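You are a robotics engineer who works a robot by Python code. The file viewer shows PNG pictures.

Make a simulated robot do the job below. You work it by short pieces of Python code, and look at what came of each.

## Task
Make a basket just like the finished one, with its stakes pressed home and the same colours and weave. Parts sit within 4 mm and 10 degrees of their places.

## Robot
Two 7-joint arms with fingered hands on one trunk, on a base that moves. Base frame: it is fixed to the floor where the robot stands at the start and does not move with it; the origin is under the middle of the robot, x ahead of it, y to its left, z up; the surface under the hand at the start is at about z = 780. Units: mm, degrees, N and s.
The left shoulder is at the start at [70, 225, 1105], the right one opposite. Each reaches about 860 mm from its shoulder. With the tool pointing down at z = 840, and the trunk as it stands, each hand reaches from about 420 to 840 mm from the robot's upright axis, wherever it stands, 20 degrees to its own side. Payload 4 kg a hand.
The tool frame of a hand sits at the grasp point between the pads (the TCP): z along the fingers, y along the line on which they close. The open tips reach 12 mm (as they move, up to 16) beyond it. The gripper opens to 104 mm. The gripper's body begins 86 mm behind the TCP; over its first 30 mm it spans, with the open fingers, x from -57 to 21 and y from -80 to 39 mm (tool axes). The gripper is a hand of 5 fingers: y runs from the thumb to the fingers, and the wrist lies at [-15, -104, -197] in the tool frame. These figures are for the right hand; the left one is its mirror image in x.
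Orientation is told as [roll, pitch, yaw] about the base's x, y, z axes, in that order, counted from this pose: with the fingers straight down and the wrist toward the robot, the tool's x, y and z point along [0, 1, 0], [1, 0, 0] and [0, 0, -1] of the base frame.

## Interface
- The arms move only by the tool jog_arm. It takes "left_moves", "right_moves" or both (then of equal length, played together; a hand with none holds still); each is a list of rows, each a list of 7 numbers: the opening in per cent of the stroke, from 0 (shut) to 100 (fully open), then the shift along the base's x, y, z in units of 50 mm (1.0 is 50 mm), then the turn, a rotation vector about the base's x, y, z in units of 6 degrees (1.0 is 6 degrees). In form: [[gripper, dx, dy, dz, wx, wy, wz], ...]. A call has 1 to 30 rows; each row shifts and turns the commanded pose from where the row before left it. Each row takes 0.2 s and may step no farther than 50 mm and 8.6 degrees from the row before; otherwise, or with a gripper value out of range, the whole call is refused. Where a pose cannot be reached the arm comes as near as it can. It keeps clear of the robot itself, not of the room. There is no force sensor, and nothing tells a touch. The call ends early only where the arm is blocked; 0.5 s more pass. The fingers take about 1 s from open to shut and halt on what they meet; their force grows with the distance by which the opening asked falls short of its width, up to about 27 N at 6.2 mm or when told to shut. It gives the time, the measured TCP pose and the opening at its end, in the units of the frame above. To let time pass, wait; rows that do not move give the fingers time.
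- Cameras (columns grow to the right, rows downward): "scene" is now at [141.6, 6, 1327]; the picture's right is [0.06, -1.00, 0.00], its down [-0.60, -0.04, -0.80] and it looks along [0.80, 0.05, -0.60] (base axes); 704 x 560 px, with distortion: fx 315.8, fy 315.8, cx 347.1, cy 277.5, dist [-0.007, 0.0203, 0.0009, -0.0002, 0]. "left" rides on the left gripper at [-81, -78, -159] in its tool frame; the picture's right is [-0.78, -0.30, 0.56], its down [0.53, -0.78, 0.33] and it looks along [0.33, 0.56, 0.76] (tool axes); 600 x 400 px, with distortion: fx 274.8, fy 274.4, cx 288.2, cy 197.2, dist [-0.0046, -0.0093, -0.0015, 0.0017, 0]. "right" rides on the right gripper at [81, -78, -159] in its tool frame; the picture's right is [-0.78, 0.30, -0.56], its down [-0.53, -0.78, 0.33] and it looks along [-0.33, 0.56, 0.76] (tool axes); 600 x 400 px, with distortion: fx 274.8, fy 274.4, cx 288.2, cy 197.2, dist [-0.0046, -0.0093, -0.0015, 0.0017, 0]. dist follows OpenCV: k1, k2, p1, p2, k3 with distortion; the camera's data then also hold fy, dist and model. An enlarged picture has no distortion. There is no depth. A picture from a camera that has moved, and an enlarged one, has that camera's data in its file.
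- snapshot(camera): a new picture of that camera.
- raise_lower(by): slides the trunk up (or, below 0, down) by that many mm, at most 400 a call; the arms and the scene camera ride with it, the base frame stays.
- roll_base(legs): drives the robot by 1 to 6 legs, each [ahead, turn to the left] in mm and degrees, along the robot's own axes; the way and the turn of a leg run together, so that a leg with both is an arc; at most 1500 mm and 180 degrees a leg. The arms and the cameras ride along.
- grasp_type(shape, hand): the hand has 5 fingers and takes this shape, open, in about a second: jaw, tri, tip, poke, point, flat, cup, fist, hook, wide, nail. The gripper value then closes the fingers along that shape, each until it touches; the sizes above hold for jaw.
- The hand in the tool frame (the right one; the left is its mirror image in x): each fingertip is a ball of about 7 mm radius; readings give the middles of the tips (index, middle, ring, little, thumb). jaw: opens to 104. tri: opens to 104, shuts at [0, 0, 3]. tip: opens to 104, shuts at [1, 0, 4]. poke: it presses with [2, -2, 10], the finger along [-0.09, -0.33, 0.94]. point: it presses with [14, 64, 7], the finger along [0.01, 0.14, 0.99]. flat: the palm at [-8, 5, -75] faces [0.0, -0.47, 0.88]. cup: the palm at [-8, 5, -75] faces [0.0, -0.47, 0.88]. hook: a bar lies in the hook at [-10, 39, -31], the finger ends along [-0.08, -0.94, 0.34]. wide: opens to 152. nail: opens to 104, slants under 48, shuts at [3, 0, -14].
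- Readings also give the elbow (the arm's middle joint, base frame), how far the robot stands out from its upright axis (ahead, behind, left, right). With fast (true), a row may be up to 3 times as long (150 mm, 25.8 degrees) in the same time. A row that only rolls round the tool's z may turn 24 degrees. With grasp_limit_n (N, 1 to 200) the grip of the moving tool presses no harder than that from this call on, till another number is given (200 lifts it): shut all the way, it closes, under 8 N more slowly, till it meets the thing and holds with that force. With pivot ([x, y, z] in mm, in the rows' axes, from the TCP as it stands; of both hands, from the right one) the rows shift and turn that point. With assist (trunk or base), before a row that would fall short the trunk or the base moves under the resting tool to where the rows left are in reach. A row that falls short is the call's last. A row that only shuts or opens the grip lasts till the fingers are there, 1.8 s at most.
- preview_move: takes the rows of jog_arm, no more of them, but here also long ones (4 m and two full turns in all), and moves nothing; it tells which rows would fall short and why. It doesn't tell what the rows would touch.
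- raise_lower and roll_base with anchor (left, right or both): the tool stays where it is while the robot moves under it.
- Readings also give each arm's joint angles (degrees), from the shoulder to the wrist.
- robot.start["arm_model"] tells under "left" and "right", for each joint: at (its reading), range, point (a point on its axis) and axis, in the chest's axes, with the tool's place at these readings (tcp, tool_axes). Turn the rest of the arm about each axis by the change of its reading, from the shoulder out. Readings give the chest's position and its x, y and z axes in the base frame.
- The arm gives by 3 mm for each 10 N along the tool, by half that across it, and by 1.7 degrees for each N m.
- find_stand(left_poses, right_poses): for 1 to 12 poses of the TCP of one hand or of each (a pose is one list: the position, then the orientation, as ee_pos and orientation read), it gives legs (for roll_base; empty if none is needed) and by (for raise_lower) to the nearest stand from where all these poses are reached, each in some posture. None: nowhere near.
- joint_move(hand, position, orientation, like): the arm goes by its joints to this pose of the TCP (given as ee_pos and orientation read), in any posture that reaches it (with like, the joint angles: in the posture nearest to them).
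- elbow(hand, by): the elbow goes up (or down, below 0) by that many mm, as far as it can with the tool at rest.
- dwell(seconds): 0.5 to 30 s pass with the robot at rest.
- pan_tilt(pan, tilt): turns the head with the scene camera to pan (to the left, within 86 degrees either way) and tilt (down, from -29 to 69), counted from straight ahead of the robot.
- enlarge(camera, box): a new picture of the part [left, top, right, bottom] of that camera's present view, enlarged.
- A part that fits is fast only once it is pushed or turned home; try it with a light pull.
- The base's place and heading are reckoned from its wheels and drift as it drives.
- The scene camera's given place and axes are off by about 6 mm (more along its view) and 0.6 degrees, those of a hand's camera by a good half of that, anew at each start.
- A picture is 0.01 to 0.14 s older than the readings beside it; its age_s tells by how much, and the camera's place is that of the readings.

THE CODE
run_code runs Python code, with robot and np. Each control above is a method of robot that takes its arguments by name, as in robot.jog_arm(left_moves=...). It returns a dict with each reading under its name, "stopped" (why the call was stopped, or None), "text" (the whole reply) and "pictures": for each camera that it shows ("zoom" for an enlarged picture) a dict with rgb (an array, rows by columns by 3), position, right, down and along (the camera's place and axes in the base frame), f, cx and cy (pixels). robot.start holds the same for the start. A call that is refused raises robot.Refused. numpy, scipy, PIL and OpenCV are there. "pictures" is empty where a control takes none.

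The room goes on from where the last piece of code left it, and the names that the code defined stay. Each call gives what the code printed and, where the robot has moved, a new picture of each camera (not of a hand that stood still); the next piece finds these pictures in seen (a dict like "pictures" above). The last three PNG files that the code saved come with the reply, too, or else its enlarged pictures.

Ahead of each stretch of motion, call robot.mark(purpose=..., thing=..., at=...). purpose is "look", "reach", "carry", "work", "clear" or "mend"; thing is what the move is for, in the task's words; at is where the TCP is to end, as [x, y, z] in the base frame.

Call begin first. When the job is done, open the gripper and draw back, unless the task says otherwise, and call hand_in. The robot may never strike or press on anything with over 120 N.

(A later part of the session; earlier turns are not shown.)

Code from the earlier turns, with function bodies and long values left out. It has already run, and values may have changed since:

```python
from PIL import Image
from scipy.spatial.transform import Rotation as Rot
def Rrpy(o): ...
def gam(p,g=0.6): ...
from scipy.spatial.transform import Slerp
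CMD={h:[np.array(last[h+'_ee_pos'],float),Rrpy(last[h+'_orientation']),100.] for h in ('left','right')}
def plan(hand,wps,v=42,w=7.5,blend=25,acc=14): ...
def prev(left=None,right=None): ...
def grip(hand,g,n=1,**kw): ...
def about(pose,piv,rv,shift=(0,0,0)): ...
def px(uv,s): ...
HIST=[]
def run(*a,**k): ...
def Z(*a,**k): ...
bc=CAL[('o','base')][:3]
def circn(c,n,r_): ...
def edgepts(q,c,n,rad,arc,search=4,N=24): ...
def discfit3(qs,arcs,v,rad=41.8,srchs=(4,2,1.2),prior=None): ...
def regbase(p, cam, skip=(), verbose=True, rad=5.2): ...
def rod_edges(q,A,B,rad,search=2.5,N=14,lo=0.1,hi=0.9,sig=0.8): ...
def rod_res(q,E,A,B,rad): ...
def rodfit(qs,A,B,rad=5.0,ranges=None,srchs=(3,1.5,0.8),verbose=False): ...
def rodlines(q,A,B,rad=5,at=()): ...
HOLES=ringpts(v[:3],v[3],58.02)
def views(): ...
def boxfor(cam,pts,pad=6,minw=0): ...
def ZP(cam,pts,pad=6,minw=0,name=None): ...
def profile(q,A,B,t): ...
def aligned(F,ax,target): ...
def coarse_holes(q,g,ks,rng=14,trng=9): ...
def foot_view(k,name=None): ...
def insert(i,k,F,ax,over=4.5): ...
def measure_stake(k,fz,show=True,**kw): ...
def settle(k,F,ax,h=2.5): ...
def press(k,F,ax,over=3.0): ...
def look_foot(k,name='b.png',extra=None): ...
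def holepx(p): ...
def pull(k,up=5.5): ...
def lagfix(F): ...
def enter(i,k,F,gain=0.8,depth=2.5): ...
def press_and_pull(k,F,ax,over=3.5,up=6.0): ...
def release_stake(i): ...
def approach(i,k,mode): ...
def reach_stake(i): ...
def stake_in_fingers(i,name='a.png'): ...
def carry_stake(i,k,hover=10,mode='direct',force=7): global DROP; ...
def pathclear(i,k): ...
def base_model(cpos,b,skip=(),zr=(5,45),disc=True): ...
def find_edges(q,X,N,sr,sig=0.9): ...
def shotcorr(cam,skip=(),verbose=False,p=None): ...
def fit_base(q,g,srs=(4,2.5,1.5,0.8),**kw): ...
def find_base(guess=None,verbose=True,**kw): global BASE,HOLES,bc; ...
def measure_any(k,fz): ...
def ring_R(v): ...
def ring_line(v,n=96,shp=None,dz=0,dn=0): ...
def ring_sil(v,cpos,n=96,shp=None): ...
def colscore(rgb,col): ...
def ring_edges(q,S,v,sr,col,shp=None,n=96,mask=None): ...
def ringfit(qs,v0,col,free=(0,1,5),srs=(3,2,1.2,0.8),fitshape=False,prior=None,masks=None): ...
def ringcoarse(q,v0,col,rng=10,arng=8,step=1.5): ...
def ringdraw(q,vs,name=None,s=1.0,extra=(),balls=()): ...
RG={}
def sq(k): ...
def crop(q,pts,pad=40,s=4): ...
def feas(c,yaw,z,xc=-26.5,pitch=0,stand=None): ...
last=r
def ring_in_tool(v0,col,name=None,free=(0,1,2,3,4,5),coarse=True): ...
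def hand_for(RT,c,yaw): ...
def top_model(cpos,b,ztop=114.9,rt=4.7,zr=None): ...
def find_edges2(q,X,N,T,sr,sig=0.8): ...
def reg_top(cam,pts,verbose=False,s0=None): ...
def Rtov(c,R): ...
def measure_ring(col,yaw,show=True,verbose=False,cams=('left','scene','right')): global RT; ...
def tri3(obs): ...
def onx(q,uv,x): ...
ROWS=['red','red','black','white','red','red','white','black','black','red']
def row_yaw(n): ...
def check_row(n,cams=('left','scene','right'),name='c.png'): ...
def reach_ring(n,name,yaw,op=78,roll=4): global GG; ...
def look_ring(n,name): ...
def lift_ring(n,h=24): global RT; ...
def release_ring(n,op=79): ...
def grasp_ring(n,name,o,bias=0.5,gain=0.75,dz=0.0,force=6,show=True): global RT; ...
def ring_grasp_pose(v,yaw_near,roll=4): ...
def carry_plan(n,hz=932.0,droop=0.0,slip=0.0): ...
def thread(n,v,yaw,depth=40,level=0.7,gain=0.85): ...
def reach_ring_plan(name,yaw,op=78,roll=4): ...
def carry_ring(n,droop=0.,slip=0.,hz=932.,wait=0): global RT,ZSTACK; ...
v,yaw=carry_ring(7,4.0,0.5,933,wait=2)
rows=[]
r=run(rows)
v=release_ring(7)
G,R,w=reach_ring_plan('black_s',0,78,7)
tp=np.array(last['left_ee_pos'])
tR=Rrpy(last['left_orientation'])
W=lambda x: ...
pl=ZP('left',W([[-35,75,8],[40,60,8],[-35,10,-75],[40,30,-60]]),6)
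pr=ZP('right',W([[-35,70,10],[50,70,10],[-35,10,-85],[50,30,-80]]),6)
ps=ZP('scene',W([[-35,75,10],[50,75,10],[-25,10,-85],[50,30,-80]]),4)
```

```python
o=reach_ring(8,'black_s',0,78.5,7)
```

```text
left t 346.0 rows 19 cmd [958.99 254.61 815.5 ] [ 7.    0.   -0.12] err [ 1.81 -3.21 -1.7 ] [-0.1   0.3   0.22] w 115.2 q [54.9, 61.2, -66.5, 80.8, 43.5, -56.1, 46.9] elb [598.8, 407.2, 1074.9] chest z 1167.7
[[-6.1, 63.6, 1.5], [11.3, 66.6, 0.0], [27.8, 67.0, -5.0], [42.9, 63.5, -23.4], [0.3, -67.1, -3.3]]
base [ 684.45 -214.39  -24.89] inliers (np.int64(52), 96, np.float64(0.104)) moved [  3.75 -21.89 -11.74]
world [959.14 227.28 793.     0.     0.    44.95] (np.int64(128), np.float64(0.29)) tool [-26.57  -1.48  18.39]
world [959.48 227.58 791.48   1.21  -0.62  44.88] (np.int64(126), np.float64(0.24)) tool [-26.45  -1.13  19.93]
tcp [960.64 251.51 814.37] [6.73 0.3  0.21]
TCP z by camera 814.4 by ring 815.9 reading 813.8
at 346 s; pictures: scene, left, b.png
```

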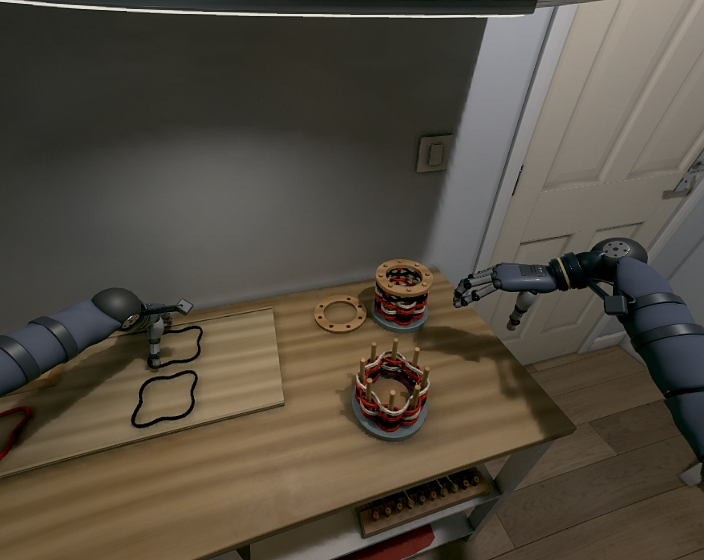

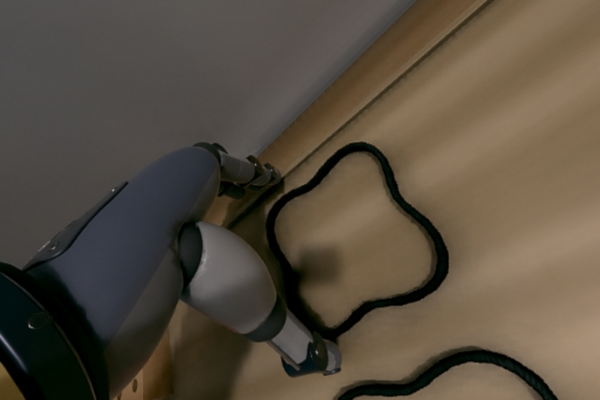

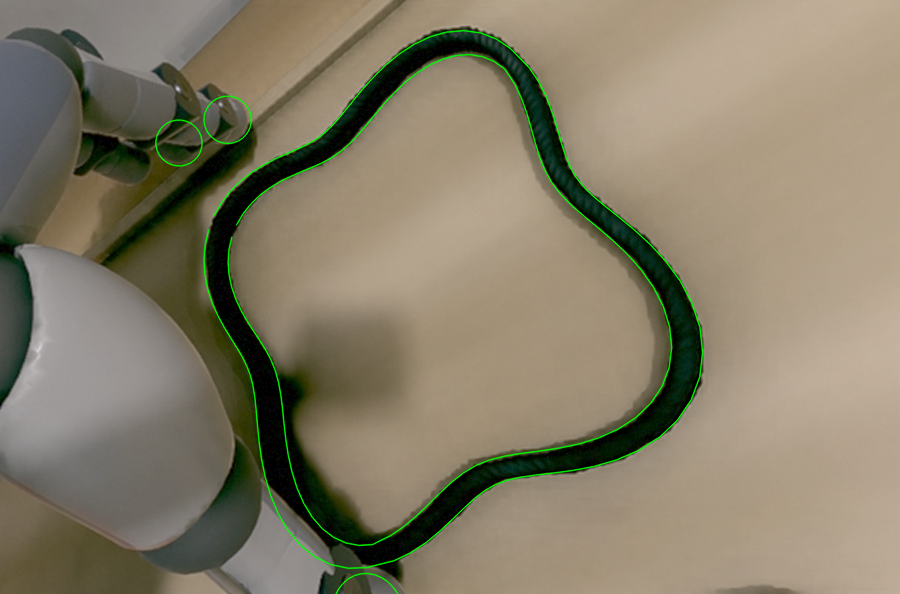

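```python
robot.mark(purpose='mend',thing='black ring, row 8',at=CMD['left'][0].tolist())
r=robot.grasp_type(shape='wide',hand='left'); CMD['left'][2]=100; last=r; HIST.append(r); print(r['time'],r['left_width'],r['left_fingertips'])
Z('left',[180,100,330,220],'a.png')
```

```text
346.9 151.7 [[-6.1, 82.1, -14.2], [10.7, 82.8, -12.9], [27.5, 83.3, -16.7], [46.1, 76.5, -38.0], [0.3, -84.2, -15.7]]
at 347 s; pictures: scene, left, a.png
```

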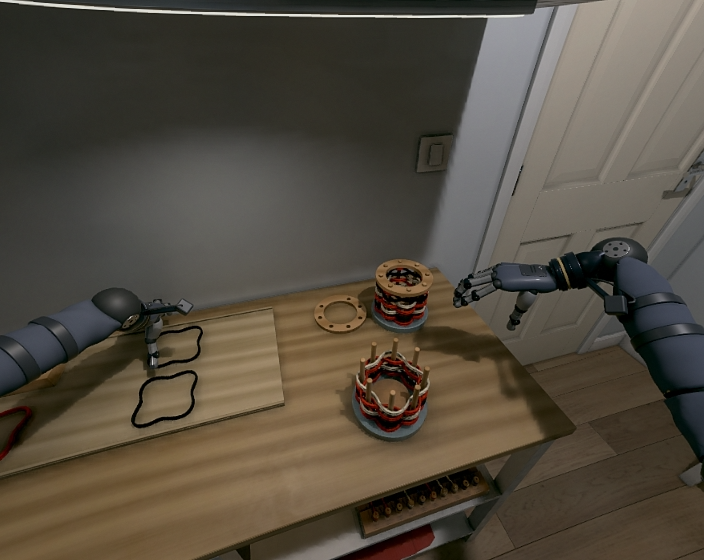

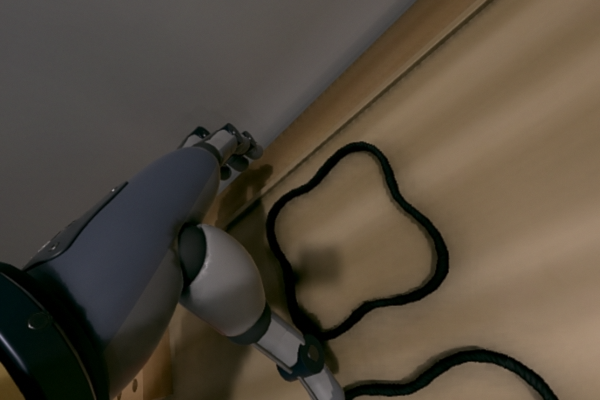

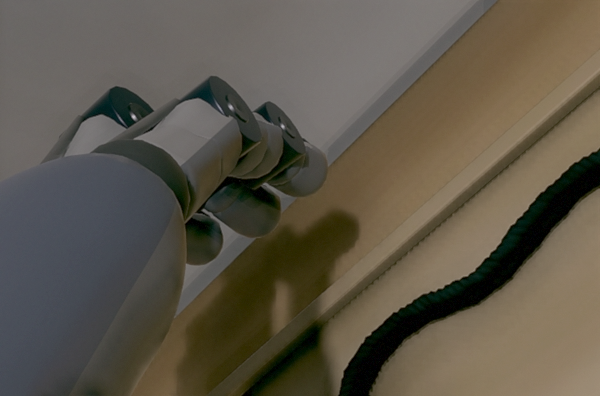

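```python
robot.mark(purpose='reach',thing='black ring, row 8',at=GG.tolist())
r=grip('left',78); print(r['left_fingertips']); o=look_ring(8,'black_s')
```

```text
left t 348.7 rows 1 cmd [958.99 254.61 815.5 ] [ 7.    0.   -0.12] err [ 1.71 -3.21 -1.6 ] [-0.1   0.3   0.22] w 116.0 q [54.8, 61.2, -66.5, 80.9, 43.5, -56.1, 46.9] elb [598.8, 407.2, 1074.9] chest z 1167.7
[[-5.9, 65.0, -0.9], [10.7, 65.6, 0.2], [26.7, 67.5, -4.6], [43.5, 63.9, -24.2], [-0.7, -65.8, -1.0]]
world [959.1  226.88 793.     0.     0.    44.93] (np.int64(128), np.float64(0.3)) tool [-26.79  -1.37  18.45]
world [959.34 227.15 791.9    0.5   -1.03  44.89] (np.int64(127), np.float64(0.23)) tool [-26.65  -1.12  19.57]
tcp [960.5  251.34 814.44] [6.71 0.3  0.2 ]
TCP z by camera 814.4 by ring 815.5 reading 813.9
at 349 s; pictures: scene, left, b.png
```

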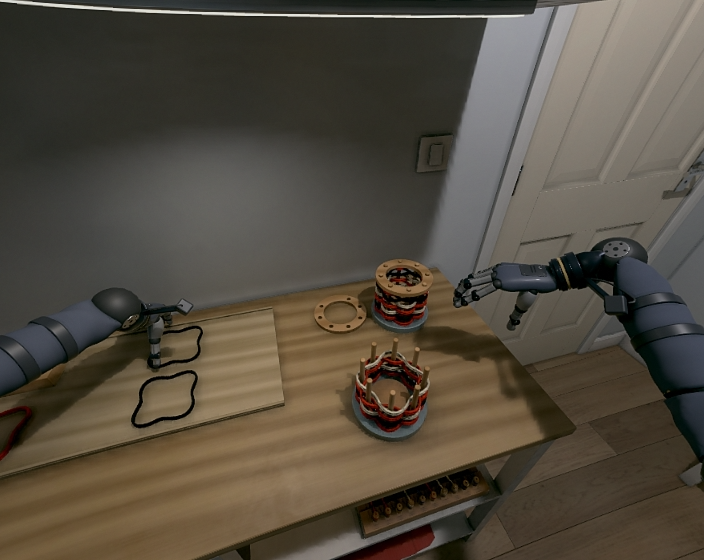

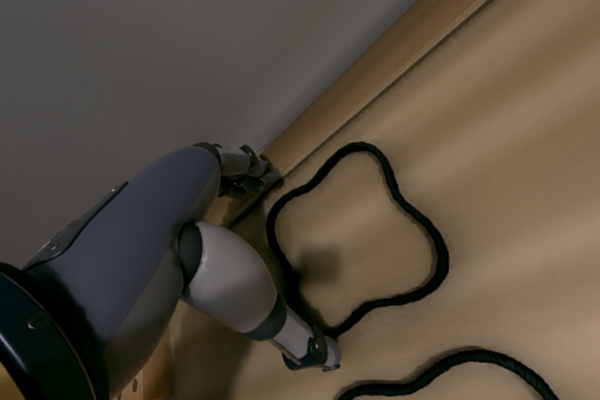

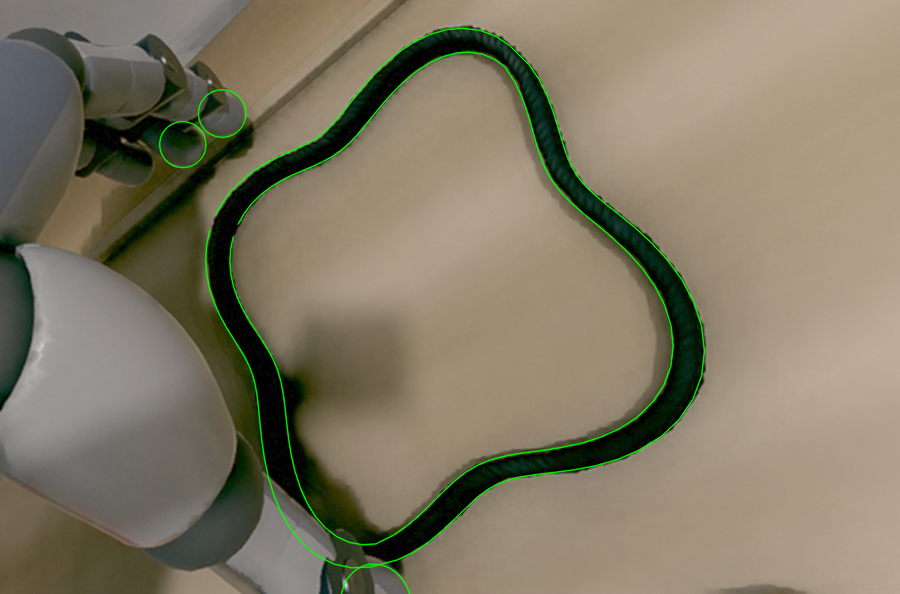

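```python
GG[2]=796.6
o=grasp_ring(8,'black_s',o,bias=0.6,force=7,dz=-1.0)
```

```text
shift [-1.37  2.01]
left t 349.8 rows 4 cmd [957.63 256.61 797.56] [ 7.    0.   -0.12] err [ 1.07 -2.81 -0.16] [-0.1   0.3   0.22] w 117.6 q [53.1, 60.5, -66.7, 79.4, 42.4, -53.9, 47.6] elb [600.4, 404.5, 1066.0] chest z 1167.7
[[-5.9, 65.0, -0.9], [10.7, 65.6, 0.2], [26.7, 67.5, -4.6], [43.5, 63.9, -24.2], [-0.2, -67.1, -2.1]]
left t 350.5 rows 1 cmd [957.63 256.61 796.56] [ 7.    0.   -0.12] err [ 1.57 -3.71  0.24] [-0.1   0.3   0.22] w 112.4 q [53.0, 60.6, -66.7, 79.6, 42.3, -53.9, 47.7] elb [597.4, 409.2, 1065.1] chest z 1167.7
[[-5.5, 62.9, 0.6], [11.1, 62.3, 1.9], [26.9, 59.2, -0.2], [42.0, 56.8, -18.3], [-0.1, -62.4, -0.4]]
[795.21 795.92 799.92 819.72 797.51]
world [958.99 227.15 793.     0.     0.    44.79] (np.int64(129), np.float64(0.29)) tool [-27.24   0.39   0.1 ]
world [959.32 227.33 791.74   0.56  -1.05  44.89] (np.int64(133), np.float64(0.21)) tool [-27.21   0.73   1.37]
tcp [958.51 254.19 796.29] [6.71 0.27 0.22]
at 350 s; pictures: scene, left, b.png, c.png
```

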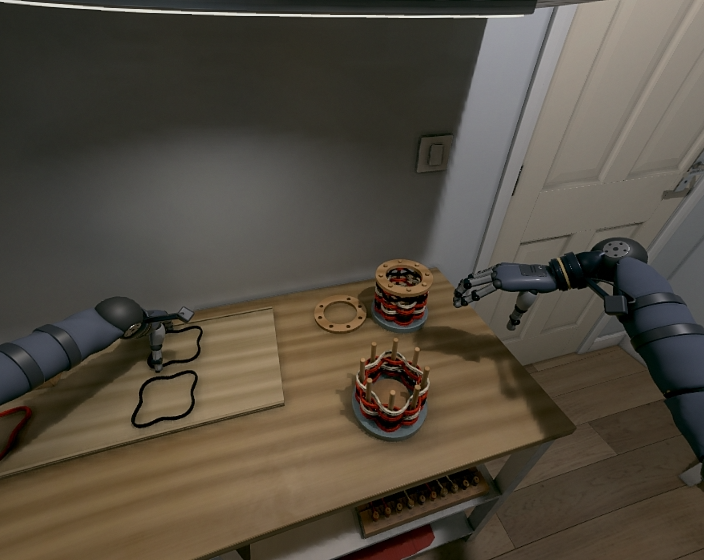

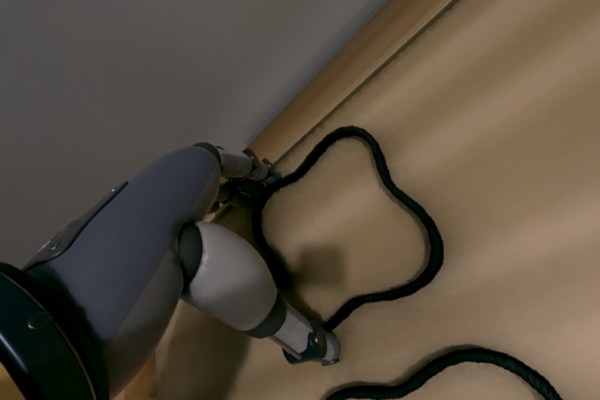

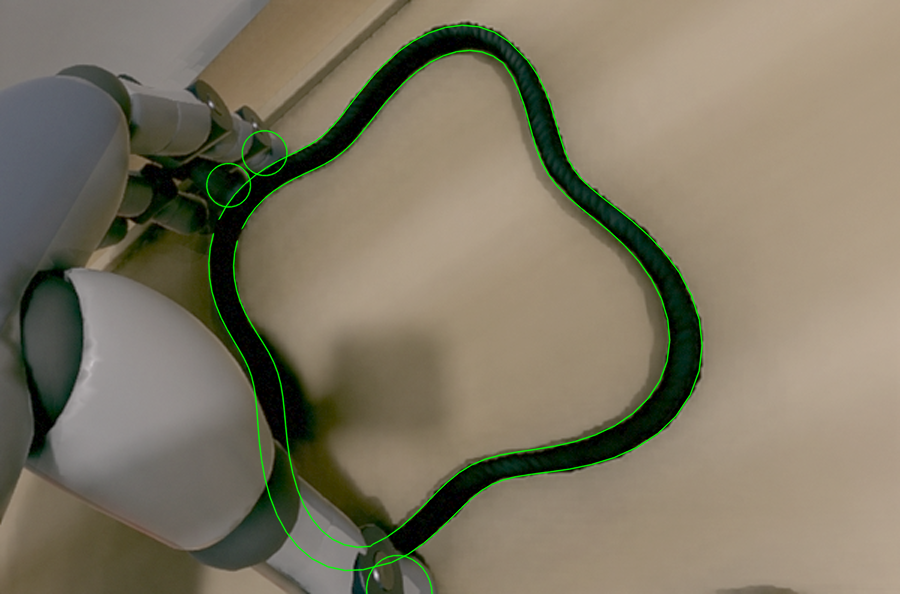

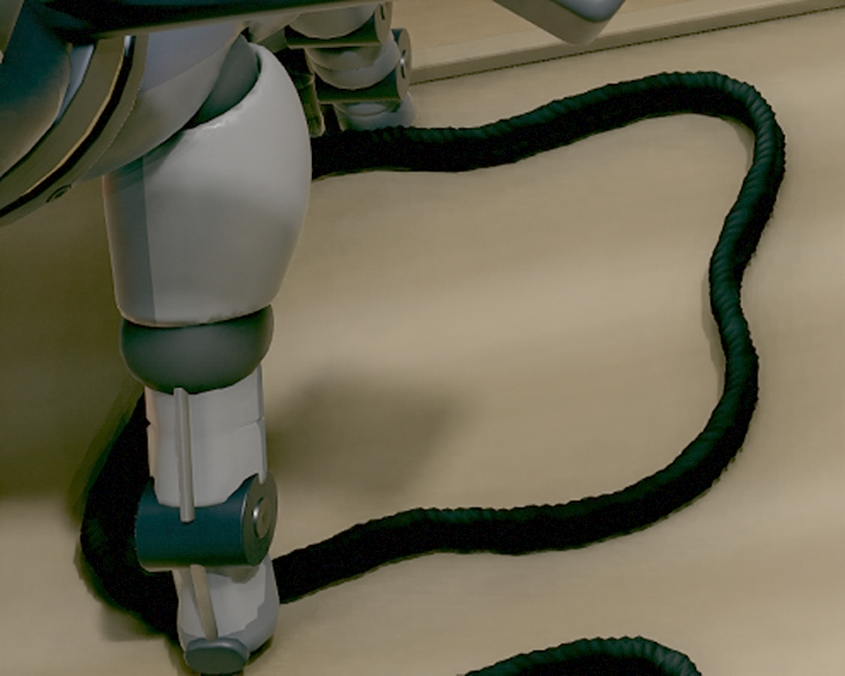

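```python
RT=(o[3].T@(o[0][:3]-o[2])+[0.3,1.5,1.0], o[3].T@ring_R(o[0]))
v,yaw=carry_ring(8,2.0,0.5,932,wait=1)
```

```text
left t 355.0 rows 20 cmd [ 692.16 -187.92  937.75] [  4.71   0.27 -24.46] err [ 1.44 -1.78 -0.45] [-0.06  0.39  0.57] w 99.9 q [69.9, 12.6, -74.8, 107.2, 36.1, -102.7, 73.9] elb [677.5, 141.0, 1059.2] chest z 1165.9
[[-6.2, 61.7, 1.5], [10.8, 60.9, 2.1], [27.3, 57.2, 0.1], [43.0, 56.6, -18.7], [0.8, -61.4, 0.4]]
left corr [ 0.05 -1.04  0.74  0.36 -0.02  0.09] inl 77 of 136 0.23
scene corr [-0.25  0.65  0.38 -0.03 -0.02 -0.01] inl 93 of 136 0.16
[-0.23  0.02 11.55  2.41 -3.64  0.55] (np.int64(106), np.float64(0.21))
[-0.91  0.2  13.67  2.01 -1.22  0.64] (np.int64(131), np.float64(0.16))
ring - target [-0.87  0.17 13.9   2.42 -1.76  0.76] (np.int64(230), np.float64(0.22)) in tool [-26.87   0.83   3.89]
at 355 s; pictures: scene, left, a.png
```

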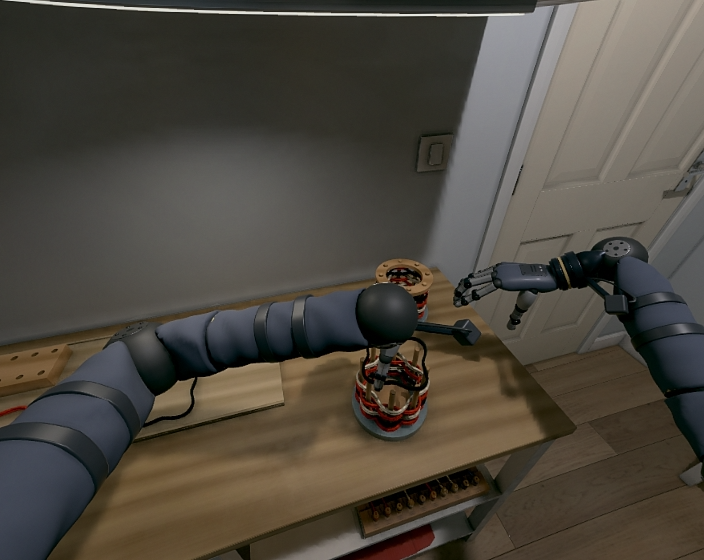

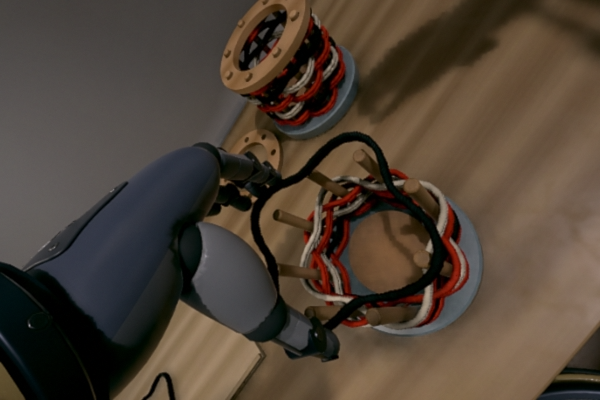

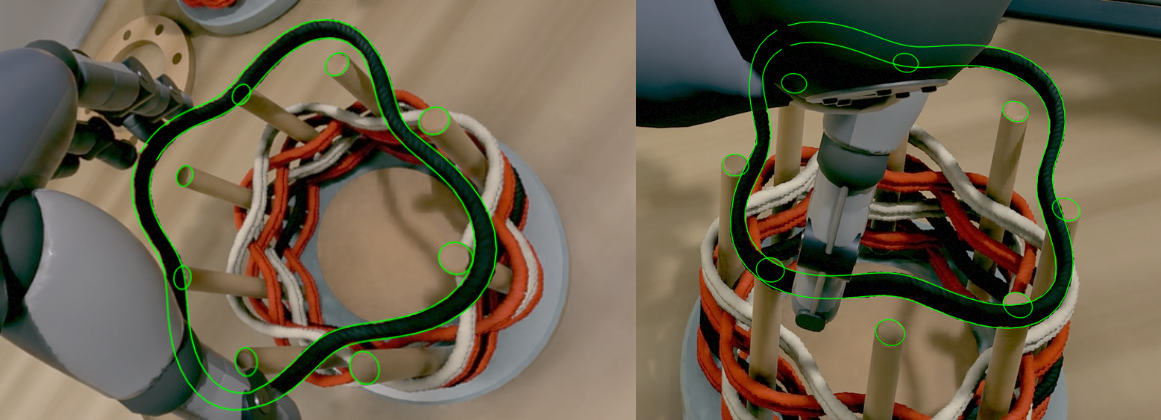

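```python
def thread(n,v,yaw,depth=40,level=0.0,gain=0.9,drift=(0,0)):
    e=np.array(last['left_ee_pos'])-CMD['left'][0]; d=np.r_[gain*(bc[:2]-v[:2])+0.3*(e[:2]-[1.3,-1.5]),0]
    rv=np.r_[-level*v[3:5],yaw-v[5]]; h=v[2]-917.4; ds=[-h+2,-h+6,-1,7]
    while ds[-1]<depth-14: ds.append(ds[-1]+11)
    ds=[x for x in ds if x<depth-4]+[depth-3,depth]; rows=[]
    for i,dd in enumerate(ds):
        t=min(1,0.7+0.3*i); p,R=about(CMD['left'],v[:3],rv*t,d*t); rows.append((p+np.r_[np.array(drift)*min(1,(h+dd)/35),-h-dd],R,70.5))
    r=run(rows); print(r['left_fingertips'])
    v=measure_ring(ROWS[n-1],yaw,cams=('left','scene','right')); return v
v=thread(8,v,yaw,35,drift=(0.8,0.3))
```

```text
left t 357.1 rows 8 cmd [ 694.13 -187.97  888.85] [  4.71   0.27 -25.22] err [ 1.67 -1.73 -0.45] [-0.24  0.47  0.72] w 107.8 q [66.2, 14.0, -79.1, 105.6, 31.9, -96.9, 74.8] elb [671.9, 153.0, 1037.3] chest z 1165.6
[[-5.7, 61.4, 2.6], [10.8, 60.8, 3.4], [27.3, 55.8, 0.1], [43.6, 54.3, -17.9], [-1.2, -61.8, 1.1]]
ring - target [  0.92   0.73 -36.49   1.77   0.36  -0.44] (np.int64(269), np.float64(0.26)) in tool [-26.61   0.53   5.5 ]
at 357 s; pictures: scene, left, a.png
```

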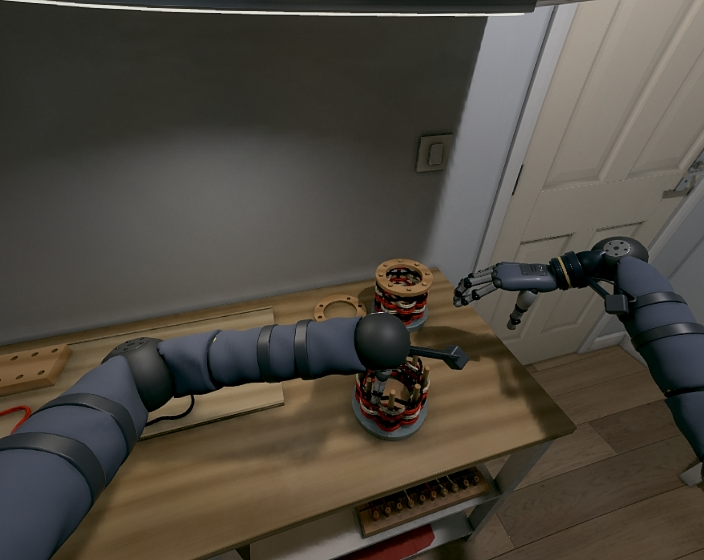

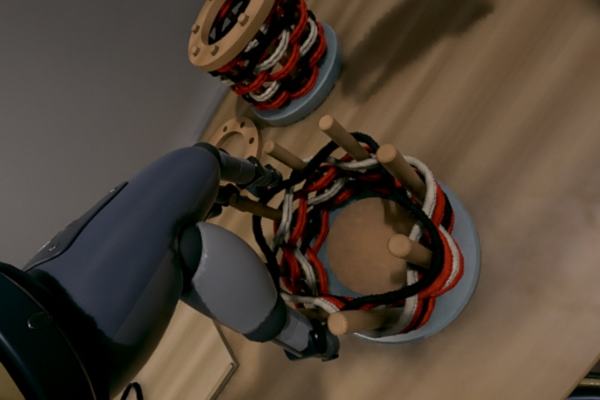

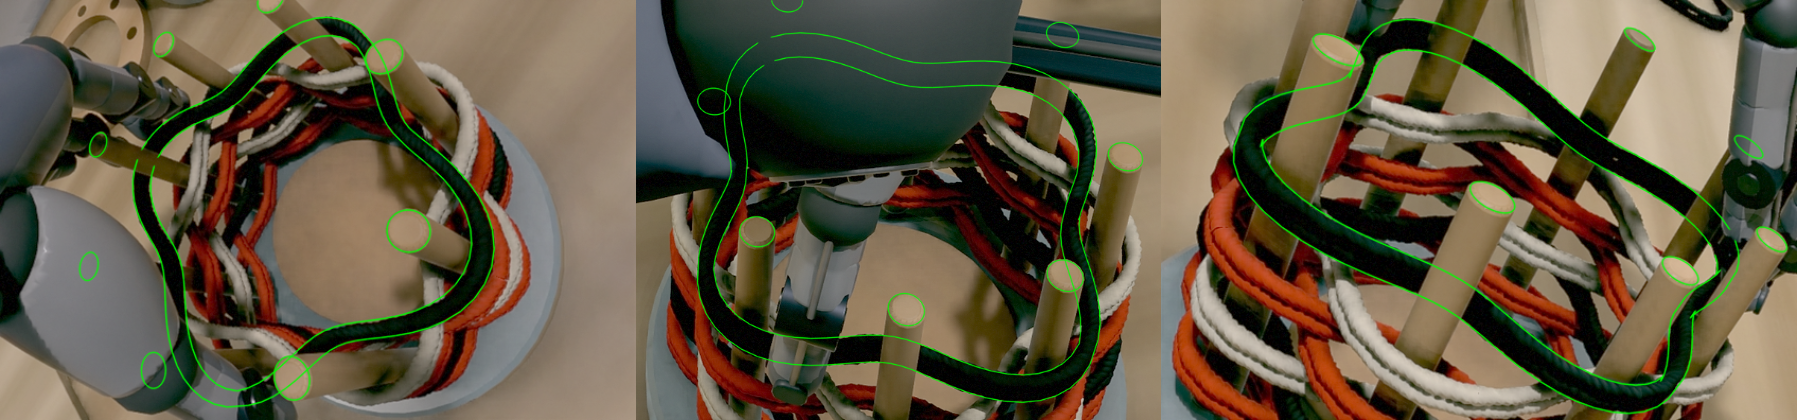

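```python
v=release_ring(8); print(last['left_fingertips'])
G,R,w=reach_ring_plan('black_b',-90,78.5,7); prev(w+[(G,R,78)])
```

```text
left t 362.2 rows 1 cmd [ 694.13 -187.97  888.85] [  4.71   0.27 -25.22] err [ 2.77 -1.93 -1.65] [-0.2   0.56  0.82] w 116.0 q [66.3, 14.0, -79.1, 105.5, 31.9, -96.9, 74.8] elb [671.9, 153.0, 1037.3] chest z 1165.6
row 8 off [ 0.58  0.77 -0.82  0.16  0.28 -0.75] (np.int64(259), np.float64(0.27))
[[-5.5, 66.0, 0.1], [11.1, 66.7, -0.7], [26.8, 68.3, -3.5], [43.1, 64.6, -25.2], [-1.7, -67.2, -3.3]]
20 rows; every row is in reach
left fingertips at the last pose, as now bent (base frame): [[842.0, 159.0, 795.0], [859.0, 159.0, 797.0], [874.0, 158.0, 802.0], [887.0, 161.0, 825.0], [845.0, 292.0, 799.0]]
at 362 s; pictures: scene, left, c.png
```

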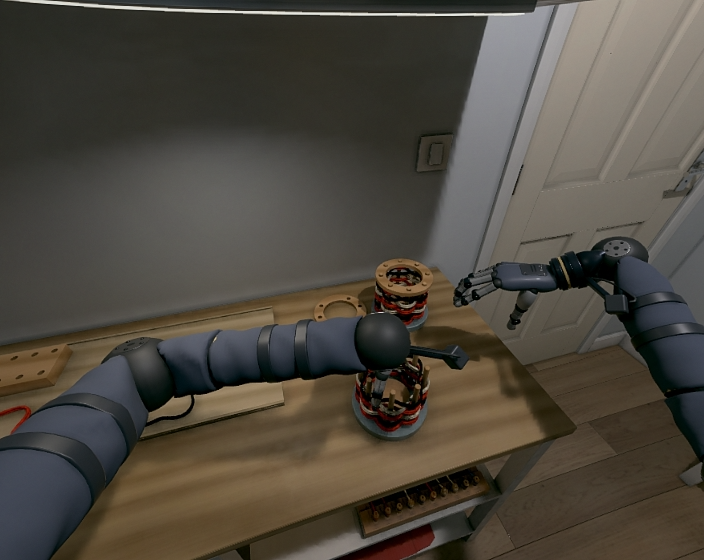

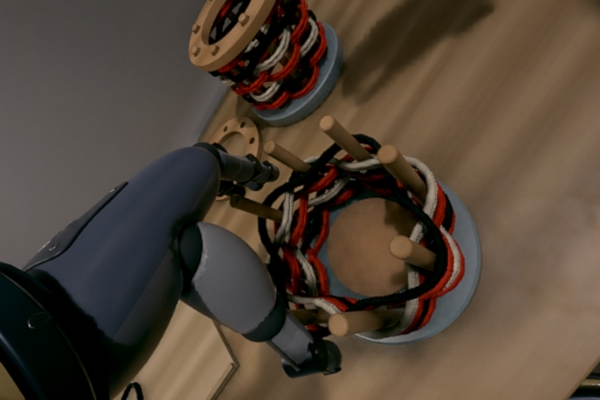

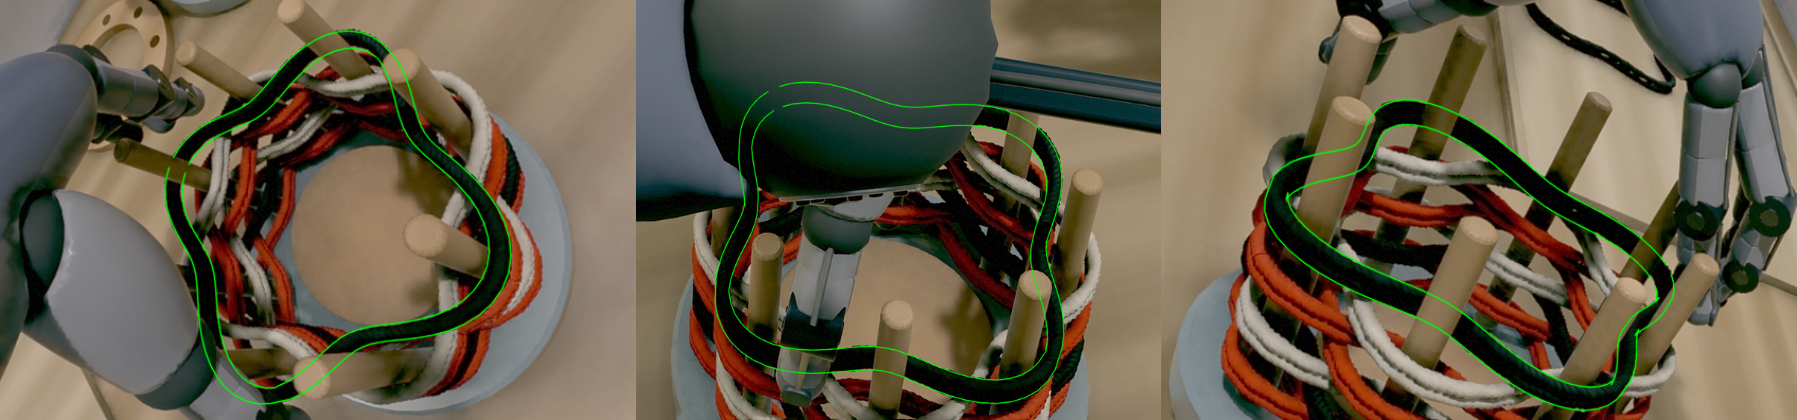

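```python
def reach_ring_plan(name,yaw,op=78,roll=4,wide=96):
    G,R=ring_grasp_pose(RG[name],yaw,roll); p=CMD['left'][0]; d=G-p; d[2]=0; L=np.linalg.norm(d); d/=L; sl=Slerp([0,1],Rot.from_matrix([CMD['left'][1],R]))
    f1,f2=(0.2,0.8) if L<420 else (0.1,0.9); a=np.r_[p[:2],954]+d*70; b=G-d*min(90,L*0.3)+[0,0,85]
    return G,R,plan('left',[(np.r_[p[:2],max(p[2]+8,940)],None,None,26),(a,sl(f1).as_matrix(),wide,48),((a+b)/2,sl(0.5).as_matrix(),wide,48),(b,sl(f2).as_matrix(),op,48),(G+[0,0,42],R,None,26),(G+[0,0,19],None,None,14)],blend=16)
o=reach_ring(9,'black_b',-90,78.5,7)
```

```text
left t 366.4 rows 19 cmd [845.33 227.32 815.5 ] [  7.     0.   -90.08] err [ 1.57 -2.42 -0.7 ] [0.1  0.3  0.68] w 117.9 q [50.3, 71.3, -65.4, 81.1, 115.9, -56.1, -79.7] elb [564.5, 449.0, 1099.0] chest z 1169.5
[[-6.0, 65.7, -2.1], [11.1, 66.7, -0.7], [27.3, 67.2, -3.4], [43.1, 62.2, -23.2], [0.1, -66.4, -2.3]]
base [ 684.41 -214.51  -24.91] inliers (np.int64(57), 96, np.float64(0.072)) moved [  3.71 -22.   -11.76]
world [820.38 227.72 793.     0.     0.    44.55] (np.int64(98), np.float64(0.19)) tool [-31.06  -1.56  18.97]
world [820.07 227.67 792.81   0.21  -0.9   44.55] (np.int64(107), np.float64(0.21)) tool [-31.39  -1.51  19.12]
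tcp [849.06 226.36 815.42] [  6.64   0.22 -89.43]
TCP z by camera 815.4 by ring 815.6 reading 814.8
at 366 s; pictures: scene, left, b.png
```

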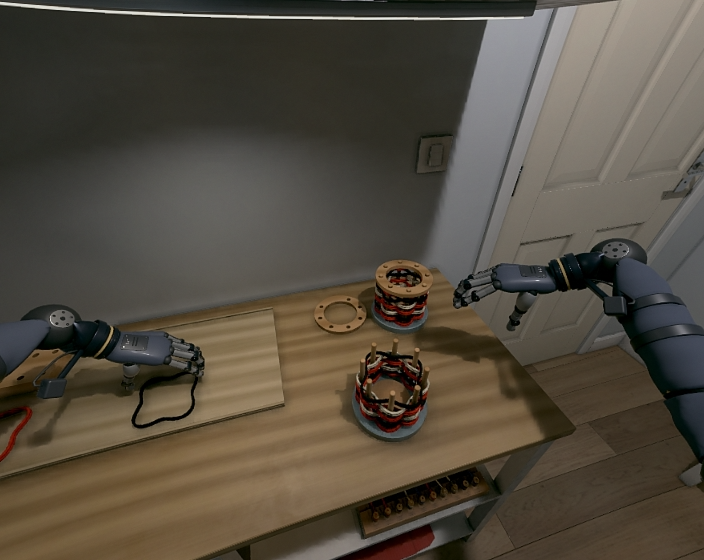

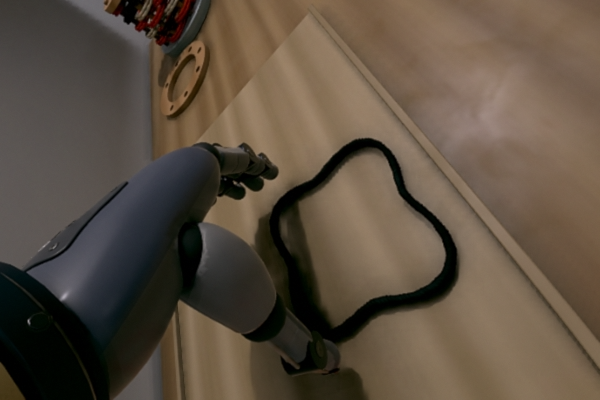

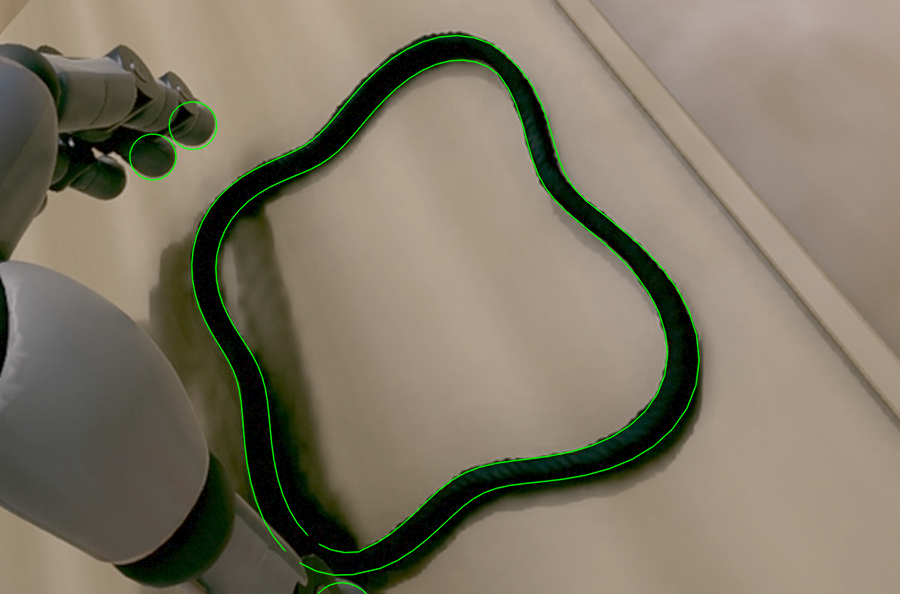

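```python
GG[2]=796.8
o=grasp_ring(9,'black_b',o,bias=0.3,force=8,dz=-1.0,show=False)
```

```text
shift [-1.37  1.2 ]
left t 367.5 rows 4 cmd [843.96 228.52 797.22] [  7.     0.   -90.08] err [ 2.54 -2.12 -1.12] [0.1  0.3  0.78] w 117.9 q [48.4, 70.2, -65.5, 79.5, 116.3, -54.7, -81.6] elb [563.8, 449.3, 1092.2] chest z 1169.4
[[-6.0, 65.7, -2.1], [11.1, 66.7, -0.7], [27.3, 67.2, -3.4], [43.1, 62.2, -23.2], [0.1, -66.4, -2.3]]
left t 368.1 rows 1 cmd [843.96 228.52 796.22] [  7.     0.   -90.08] err [ 2.14 -2.52  0.58] [-0.    0.3   0.78] w 110.9 q [48.2, 70.1, -65.4, 79.4, 116.5, -54.6, -81.9] elb [564.1, 447.4, 1086.3] chest z 1169.5
[[-5.6, 63.9, 0.9], [10.6, 63.0, 1.5], [26.4, 59.0, -1.1], [42.6, 58.4, -19.7], [0.2, -62.1, 0.4]]
[795.25 796.55 800.97 821.34 796.43]
world [819.34 226.96 793.     0.     0.    44.07] (np.int64(94), np.float64(0.29)) tool [-28.46  -0.19  -0.17]
world [819.45 226.54 791.83   0.03  -1.33  44.08] (np.int64(100), np.float64(0.19)) tool [-28.49   0.23   1.01]
tcp [847.62 227.06 796.11] [  6.61   0.05 -89.41]
at 368 s; pictures: scene, left, b.png
```

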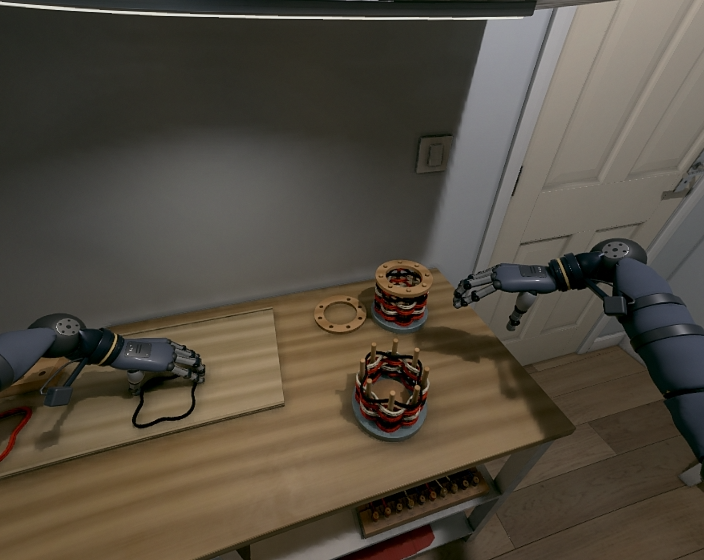

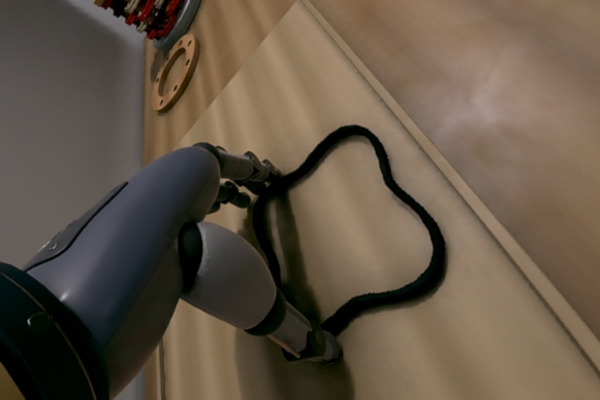

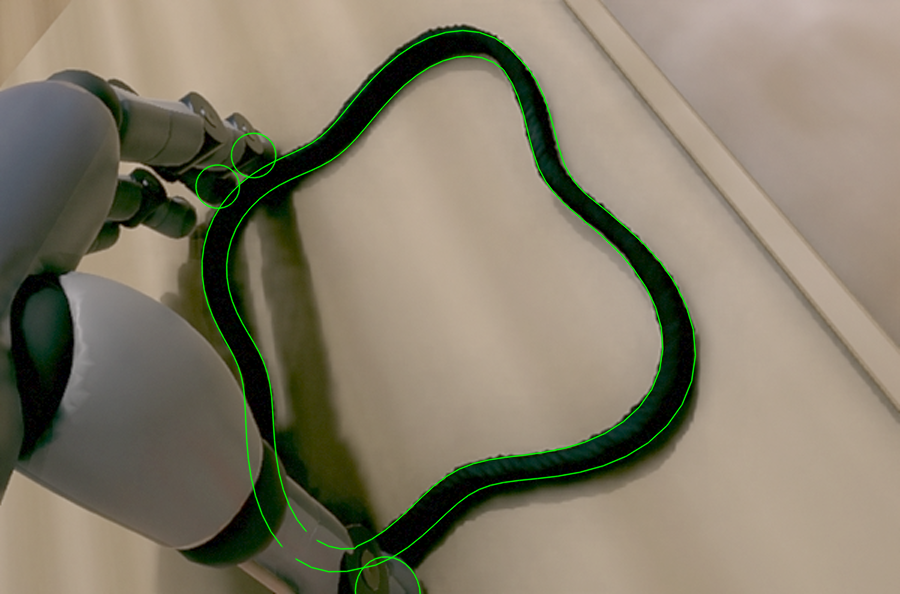

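```python
RT=(o[3].T@(o[0][:3]-o[2])+[0.5,1.8,1.0], o[3].T@ring_R(o[0]+[0,0,0,0,0,0.4]))
v,yaw=carry_ring(9,1.5,0.5,932,wait=1)
```

```text
left t 372.2 rows 18 cmd [ 707.99 -201.52  937.54] [  5.11   0.05 -68.79] err [ 2.31 -2.88 -2.34] [-0.11  0.4   0.59] w 105.9 q [73.9, 22.9, -76.4, 104.1, 55.3, -69.9, 29.4] elb [687.6, 198.5, 1083.6] chest z 1164.4
[[-6.3, 61.8, 2.1], [10.6, 60.7, 3.0], [27.4, 56.0, -0.2], [43.2, 54.6, -18.2], [0.6, -62.3, -0.3]]
left corr [-1.65 -1.97 -0.97  0.1  -0.21  0.02] inl 84 of 136 0.18
scene corr [-0.06 -0.09 -0.2   0.02 -0.03 -0.03] inl 87 of 136 0.12
[ 1.17  1.17  7.48  0.96 -7.68 -0.2 ] (np.int64(117), np.float64(0.24))
[ 1.65  1.15  8.29  1.88 -6.37 -0.02] (np.int64(127), np.float64(0.19))
ring - target [ 0.95  1.67  9.49  2.2  -6.54  0.12] (np.int64(207), np.float64(0.26)) in tool [-26.89  -1.42   6.13]
at 372 s; pictures: scene, left, a.png
```

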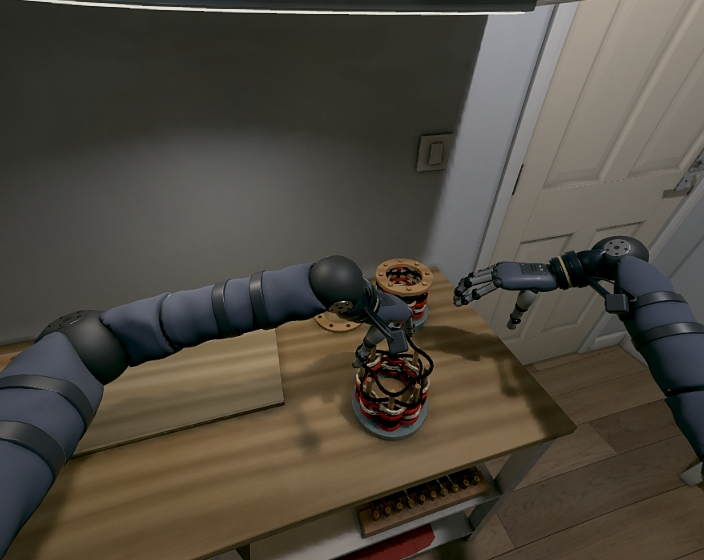

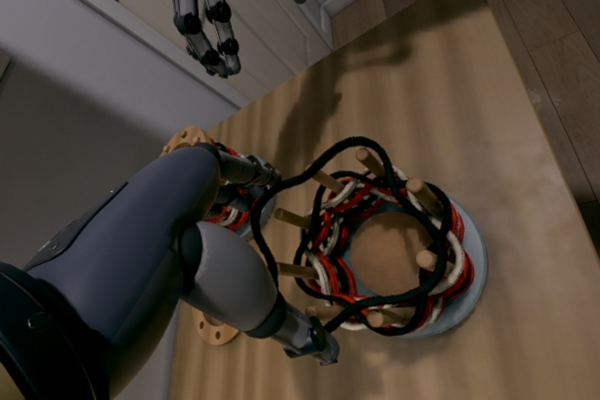

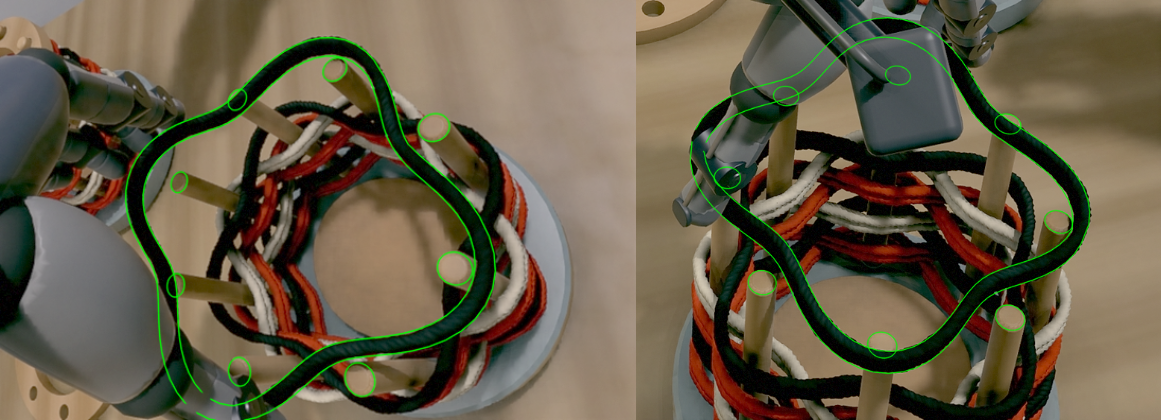

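```python
v[:3]=np.r_[bc[:2]+[1.3,1.3],917.4+8.5]
v=thread(9,v,yaw,24,level=0.65,drift=(0,0.5))
```

```text
left t 373.9 rows 7 cmd [ 707.94 -202.42  903.07] [  0.63   0.26 -68.93] err [ 1.26 -2.28 -2.07] [0.31 0.15 0.63] w 106.4 q [69.7, 23.4, -76.7, 101.6, 55.7, -65.6, 27.7] elb [681.0, 202.5, 1060.5] chest z 1164.4
[[-6.3, 61.8, 2.1], [11.5, 61.1, 3.0], [27.4, 56.0, -0.2], [43.2, 54.6, -18.2], [0.2, -62.7, 0.5]]
ring - target [ -0.34   0.65 -24.46   2.6   -6.01   0.51] (np.int64(250), np.float64(0.26)) in tool [-26.82  -0.7    7.78]
at 374 s; pictures: scene, left, a.png
```

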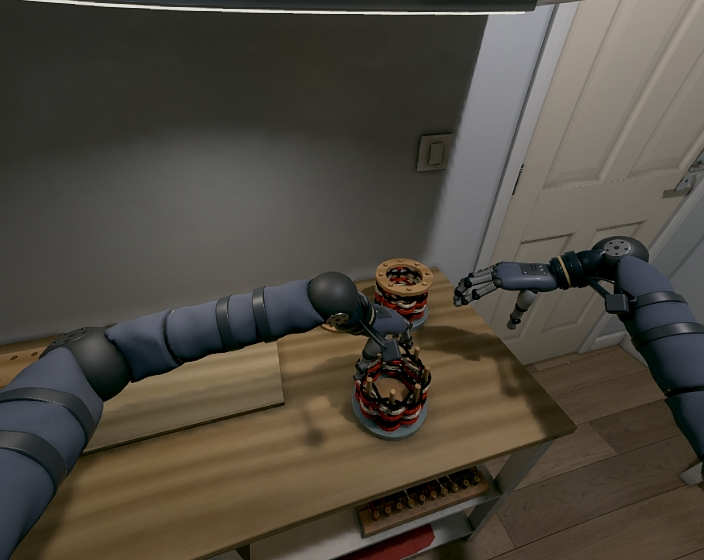

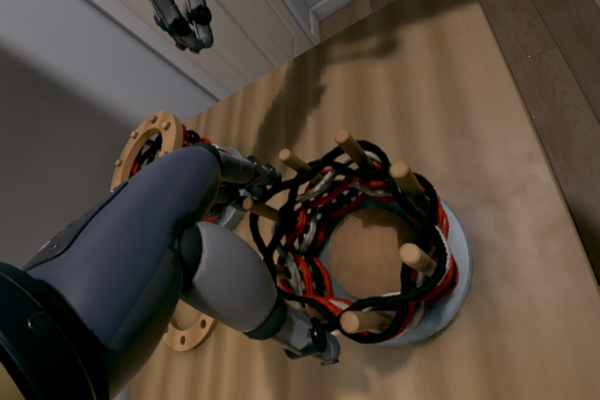

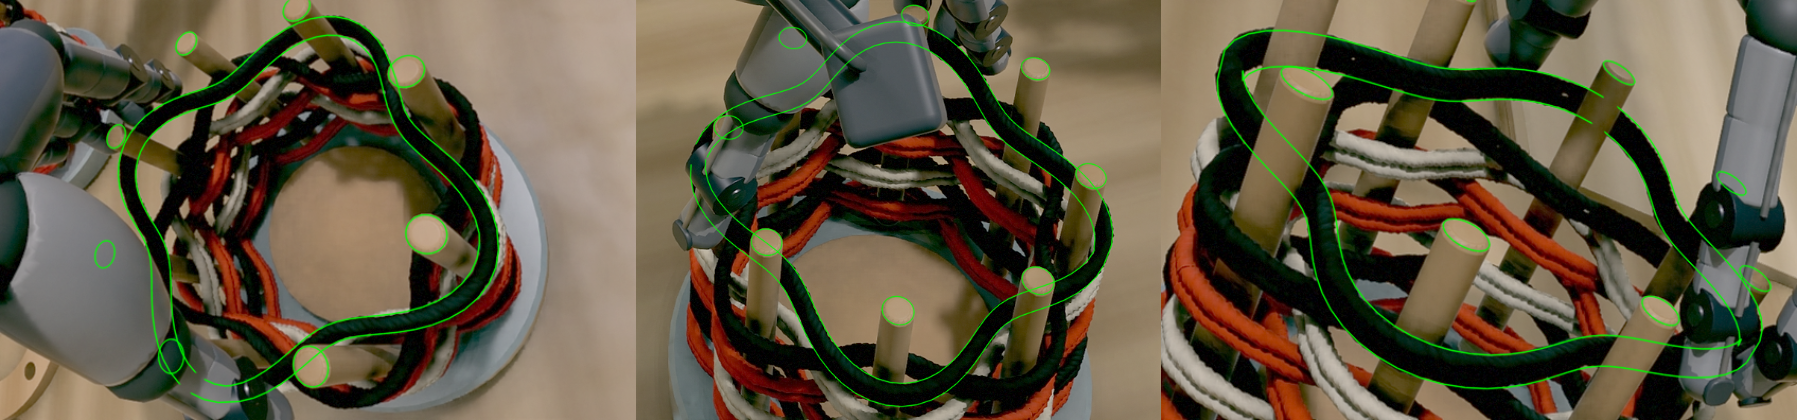

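```python
v=release_ring(9); print(last['left_fingertips'])
G,R,w=reach_ring_plan('red2_b',90,78.5,7); print(G); prev(w+[(G,R,78)])
```

```text
left t 375.2 rows 1 cmd [ 707.94 -202.42  903.07] [  0.63   0.26 -68.93] err [ 0.96 -2.38 -1.57] [0.22 0.12 0.63] w 116.2 q [69.7, 23.4, -76.7, 101.6, 55.7, -65.7, 27.7] elb [680.6, 206.8, 1061.9] chest z 1164.4
row 9 off [ 0.46  0.73 -0.89 -0.08 -0.13 -0.31] (np.int64(253), np.float64(0.24))
[[-5.3, 66.1, -0.9], [12.5, 67.2, -0.9], [26.7, 67.8, -3.4], [42.7, 63.9, -23.1], [-1.5, -68.6, -3.1]]
[792.8  530.26 796.5 ]
30 rows; every row is in reach
left fingertips at the last pose, as now bent (base frame): [[800.0, 594.0, 794.0], [782.0, 595.0, 797.0], [768.0, 596.0, 802.0], [754.0, 592.0, 823.0], [797.0, 460.0, 798.0]]
at 375 s; pictures: scene, left, c.png
```

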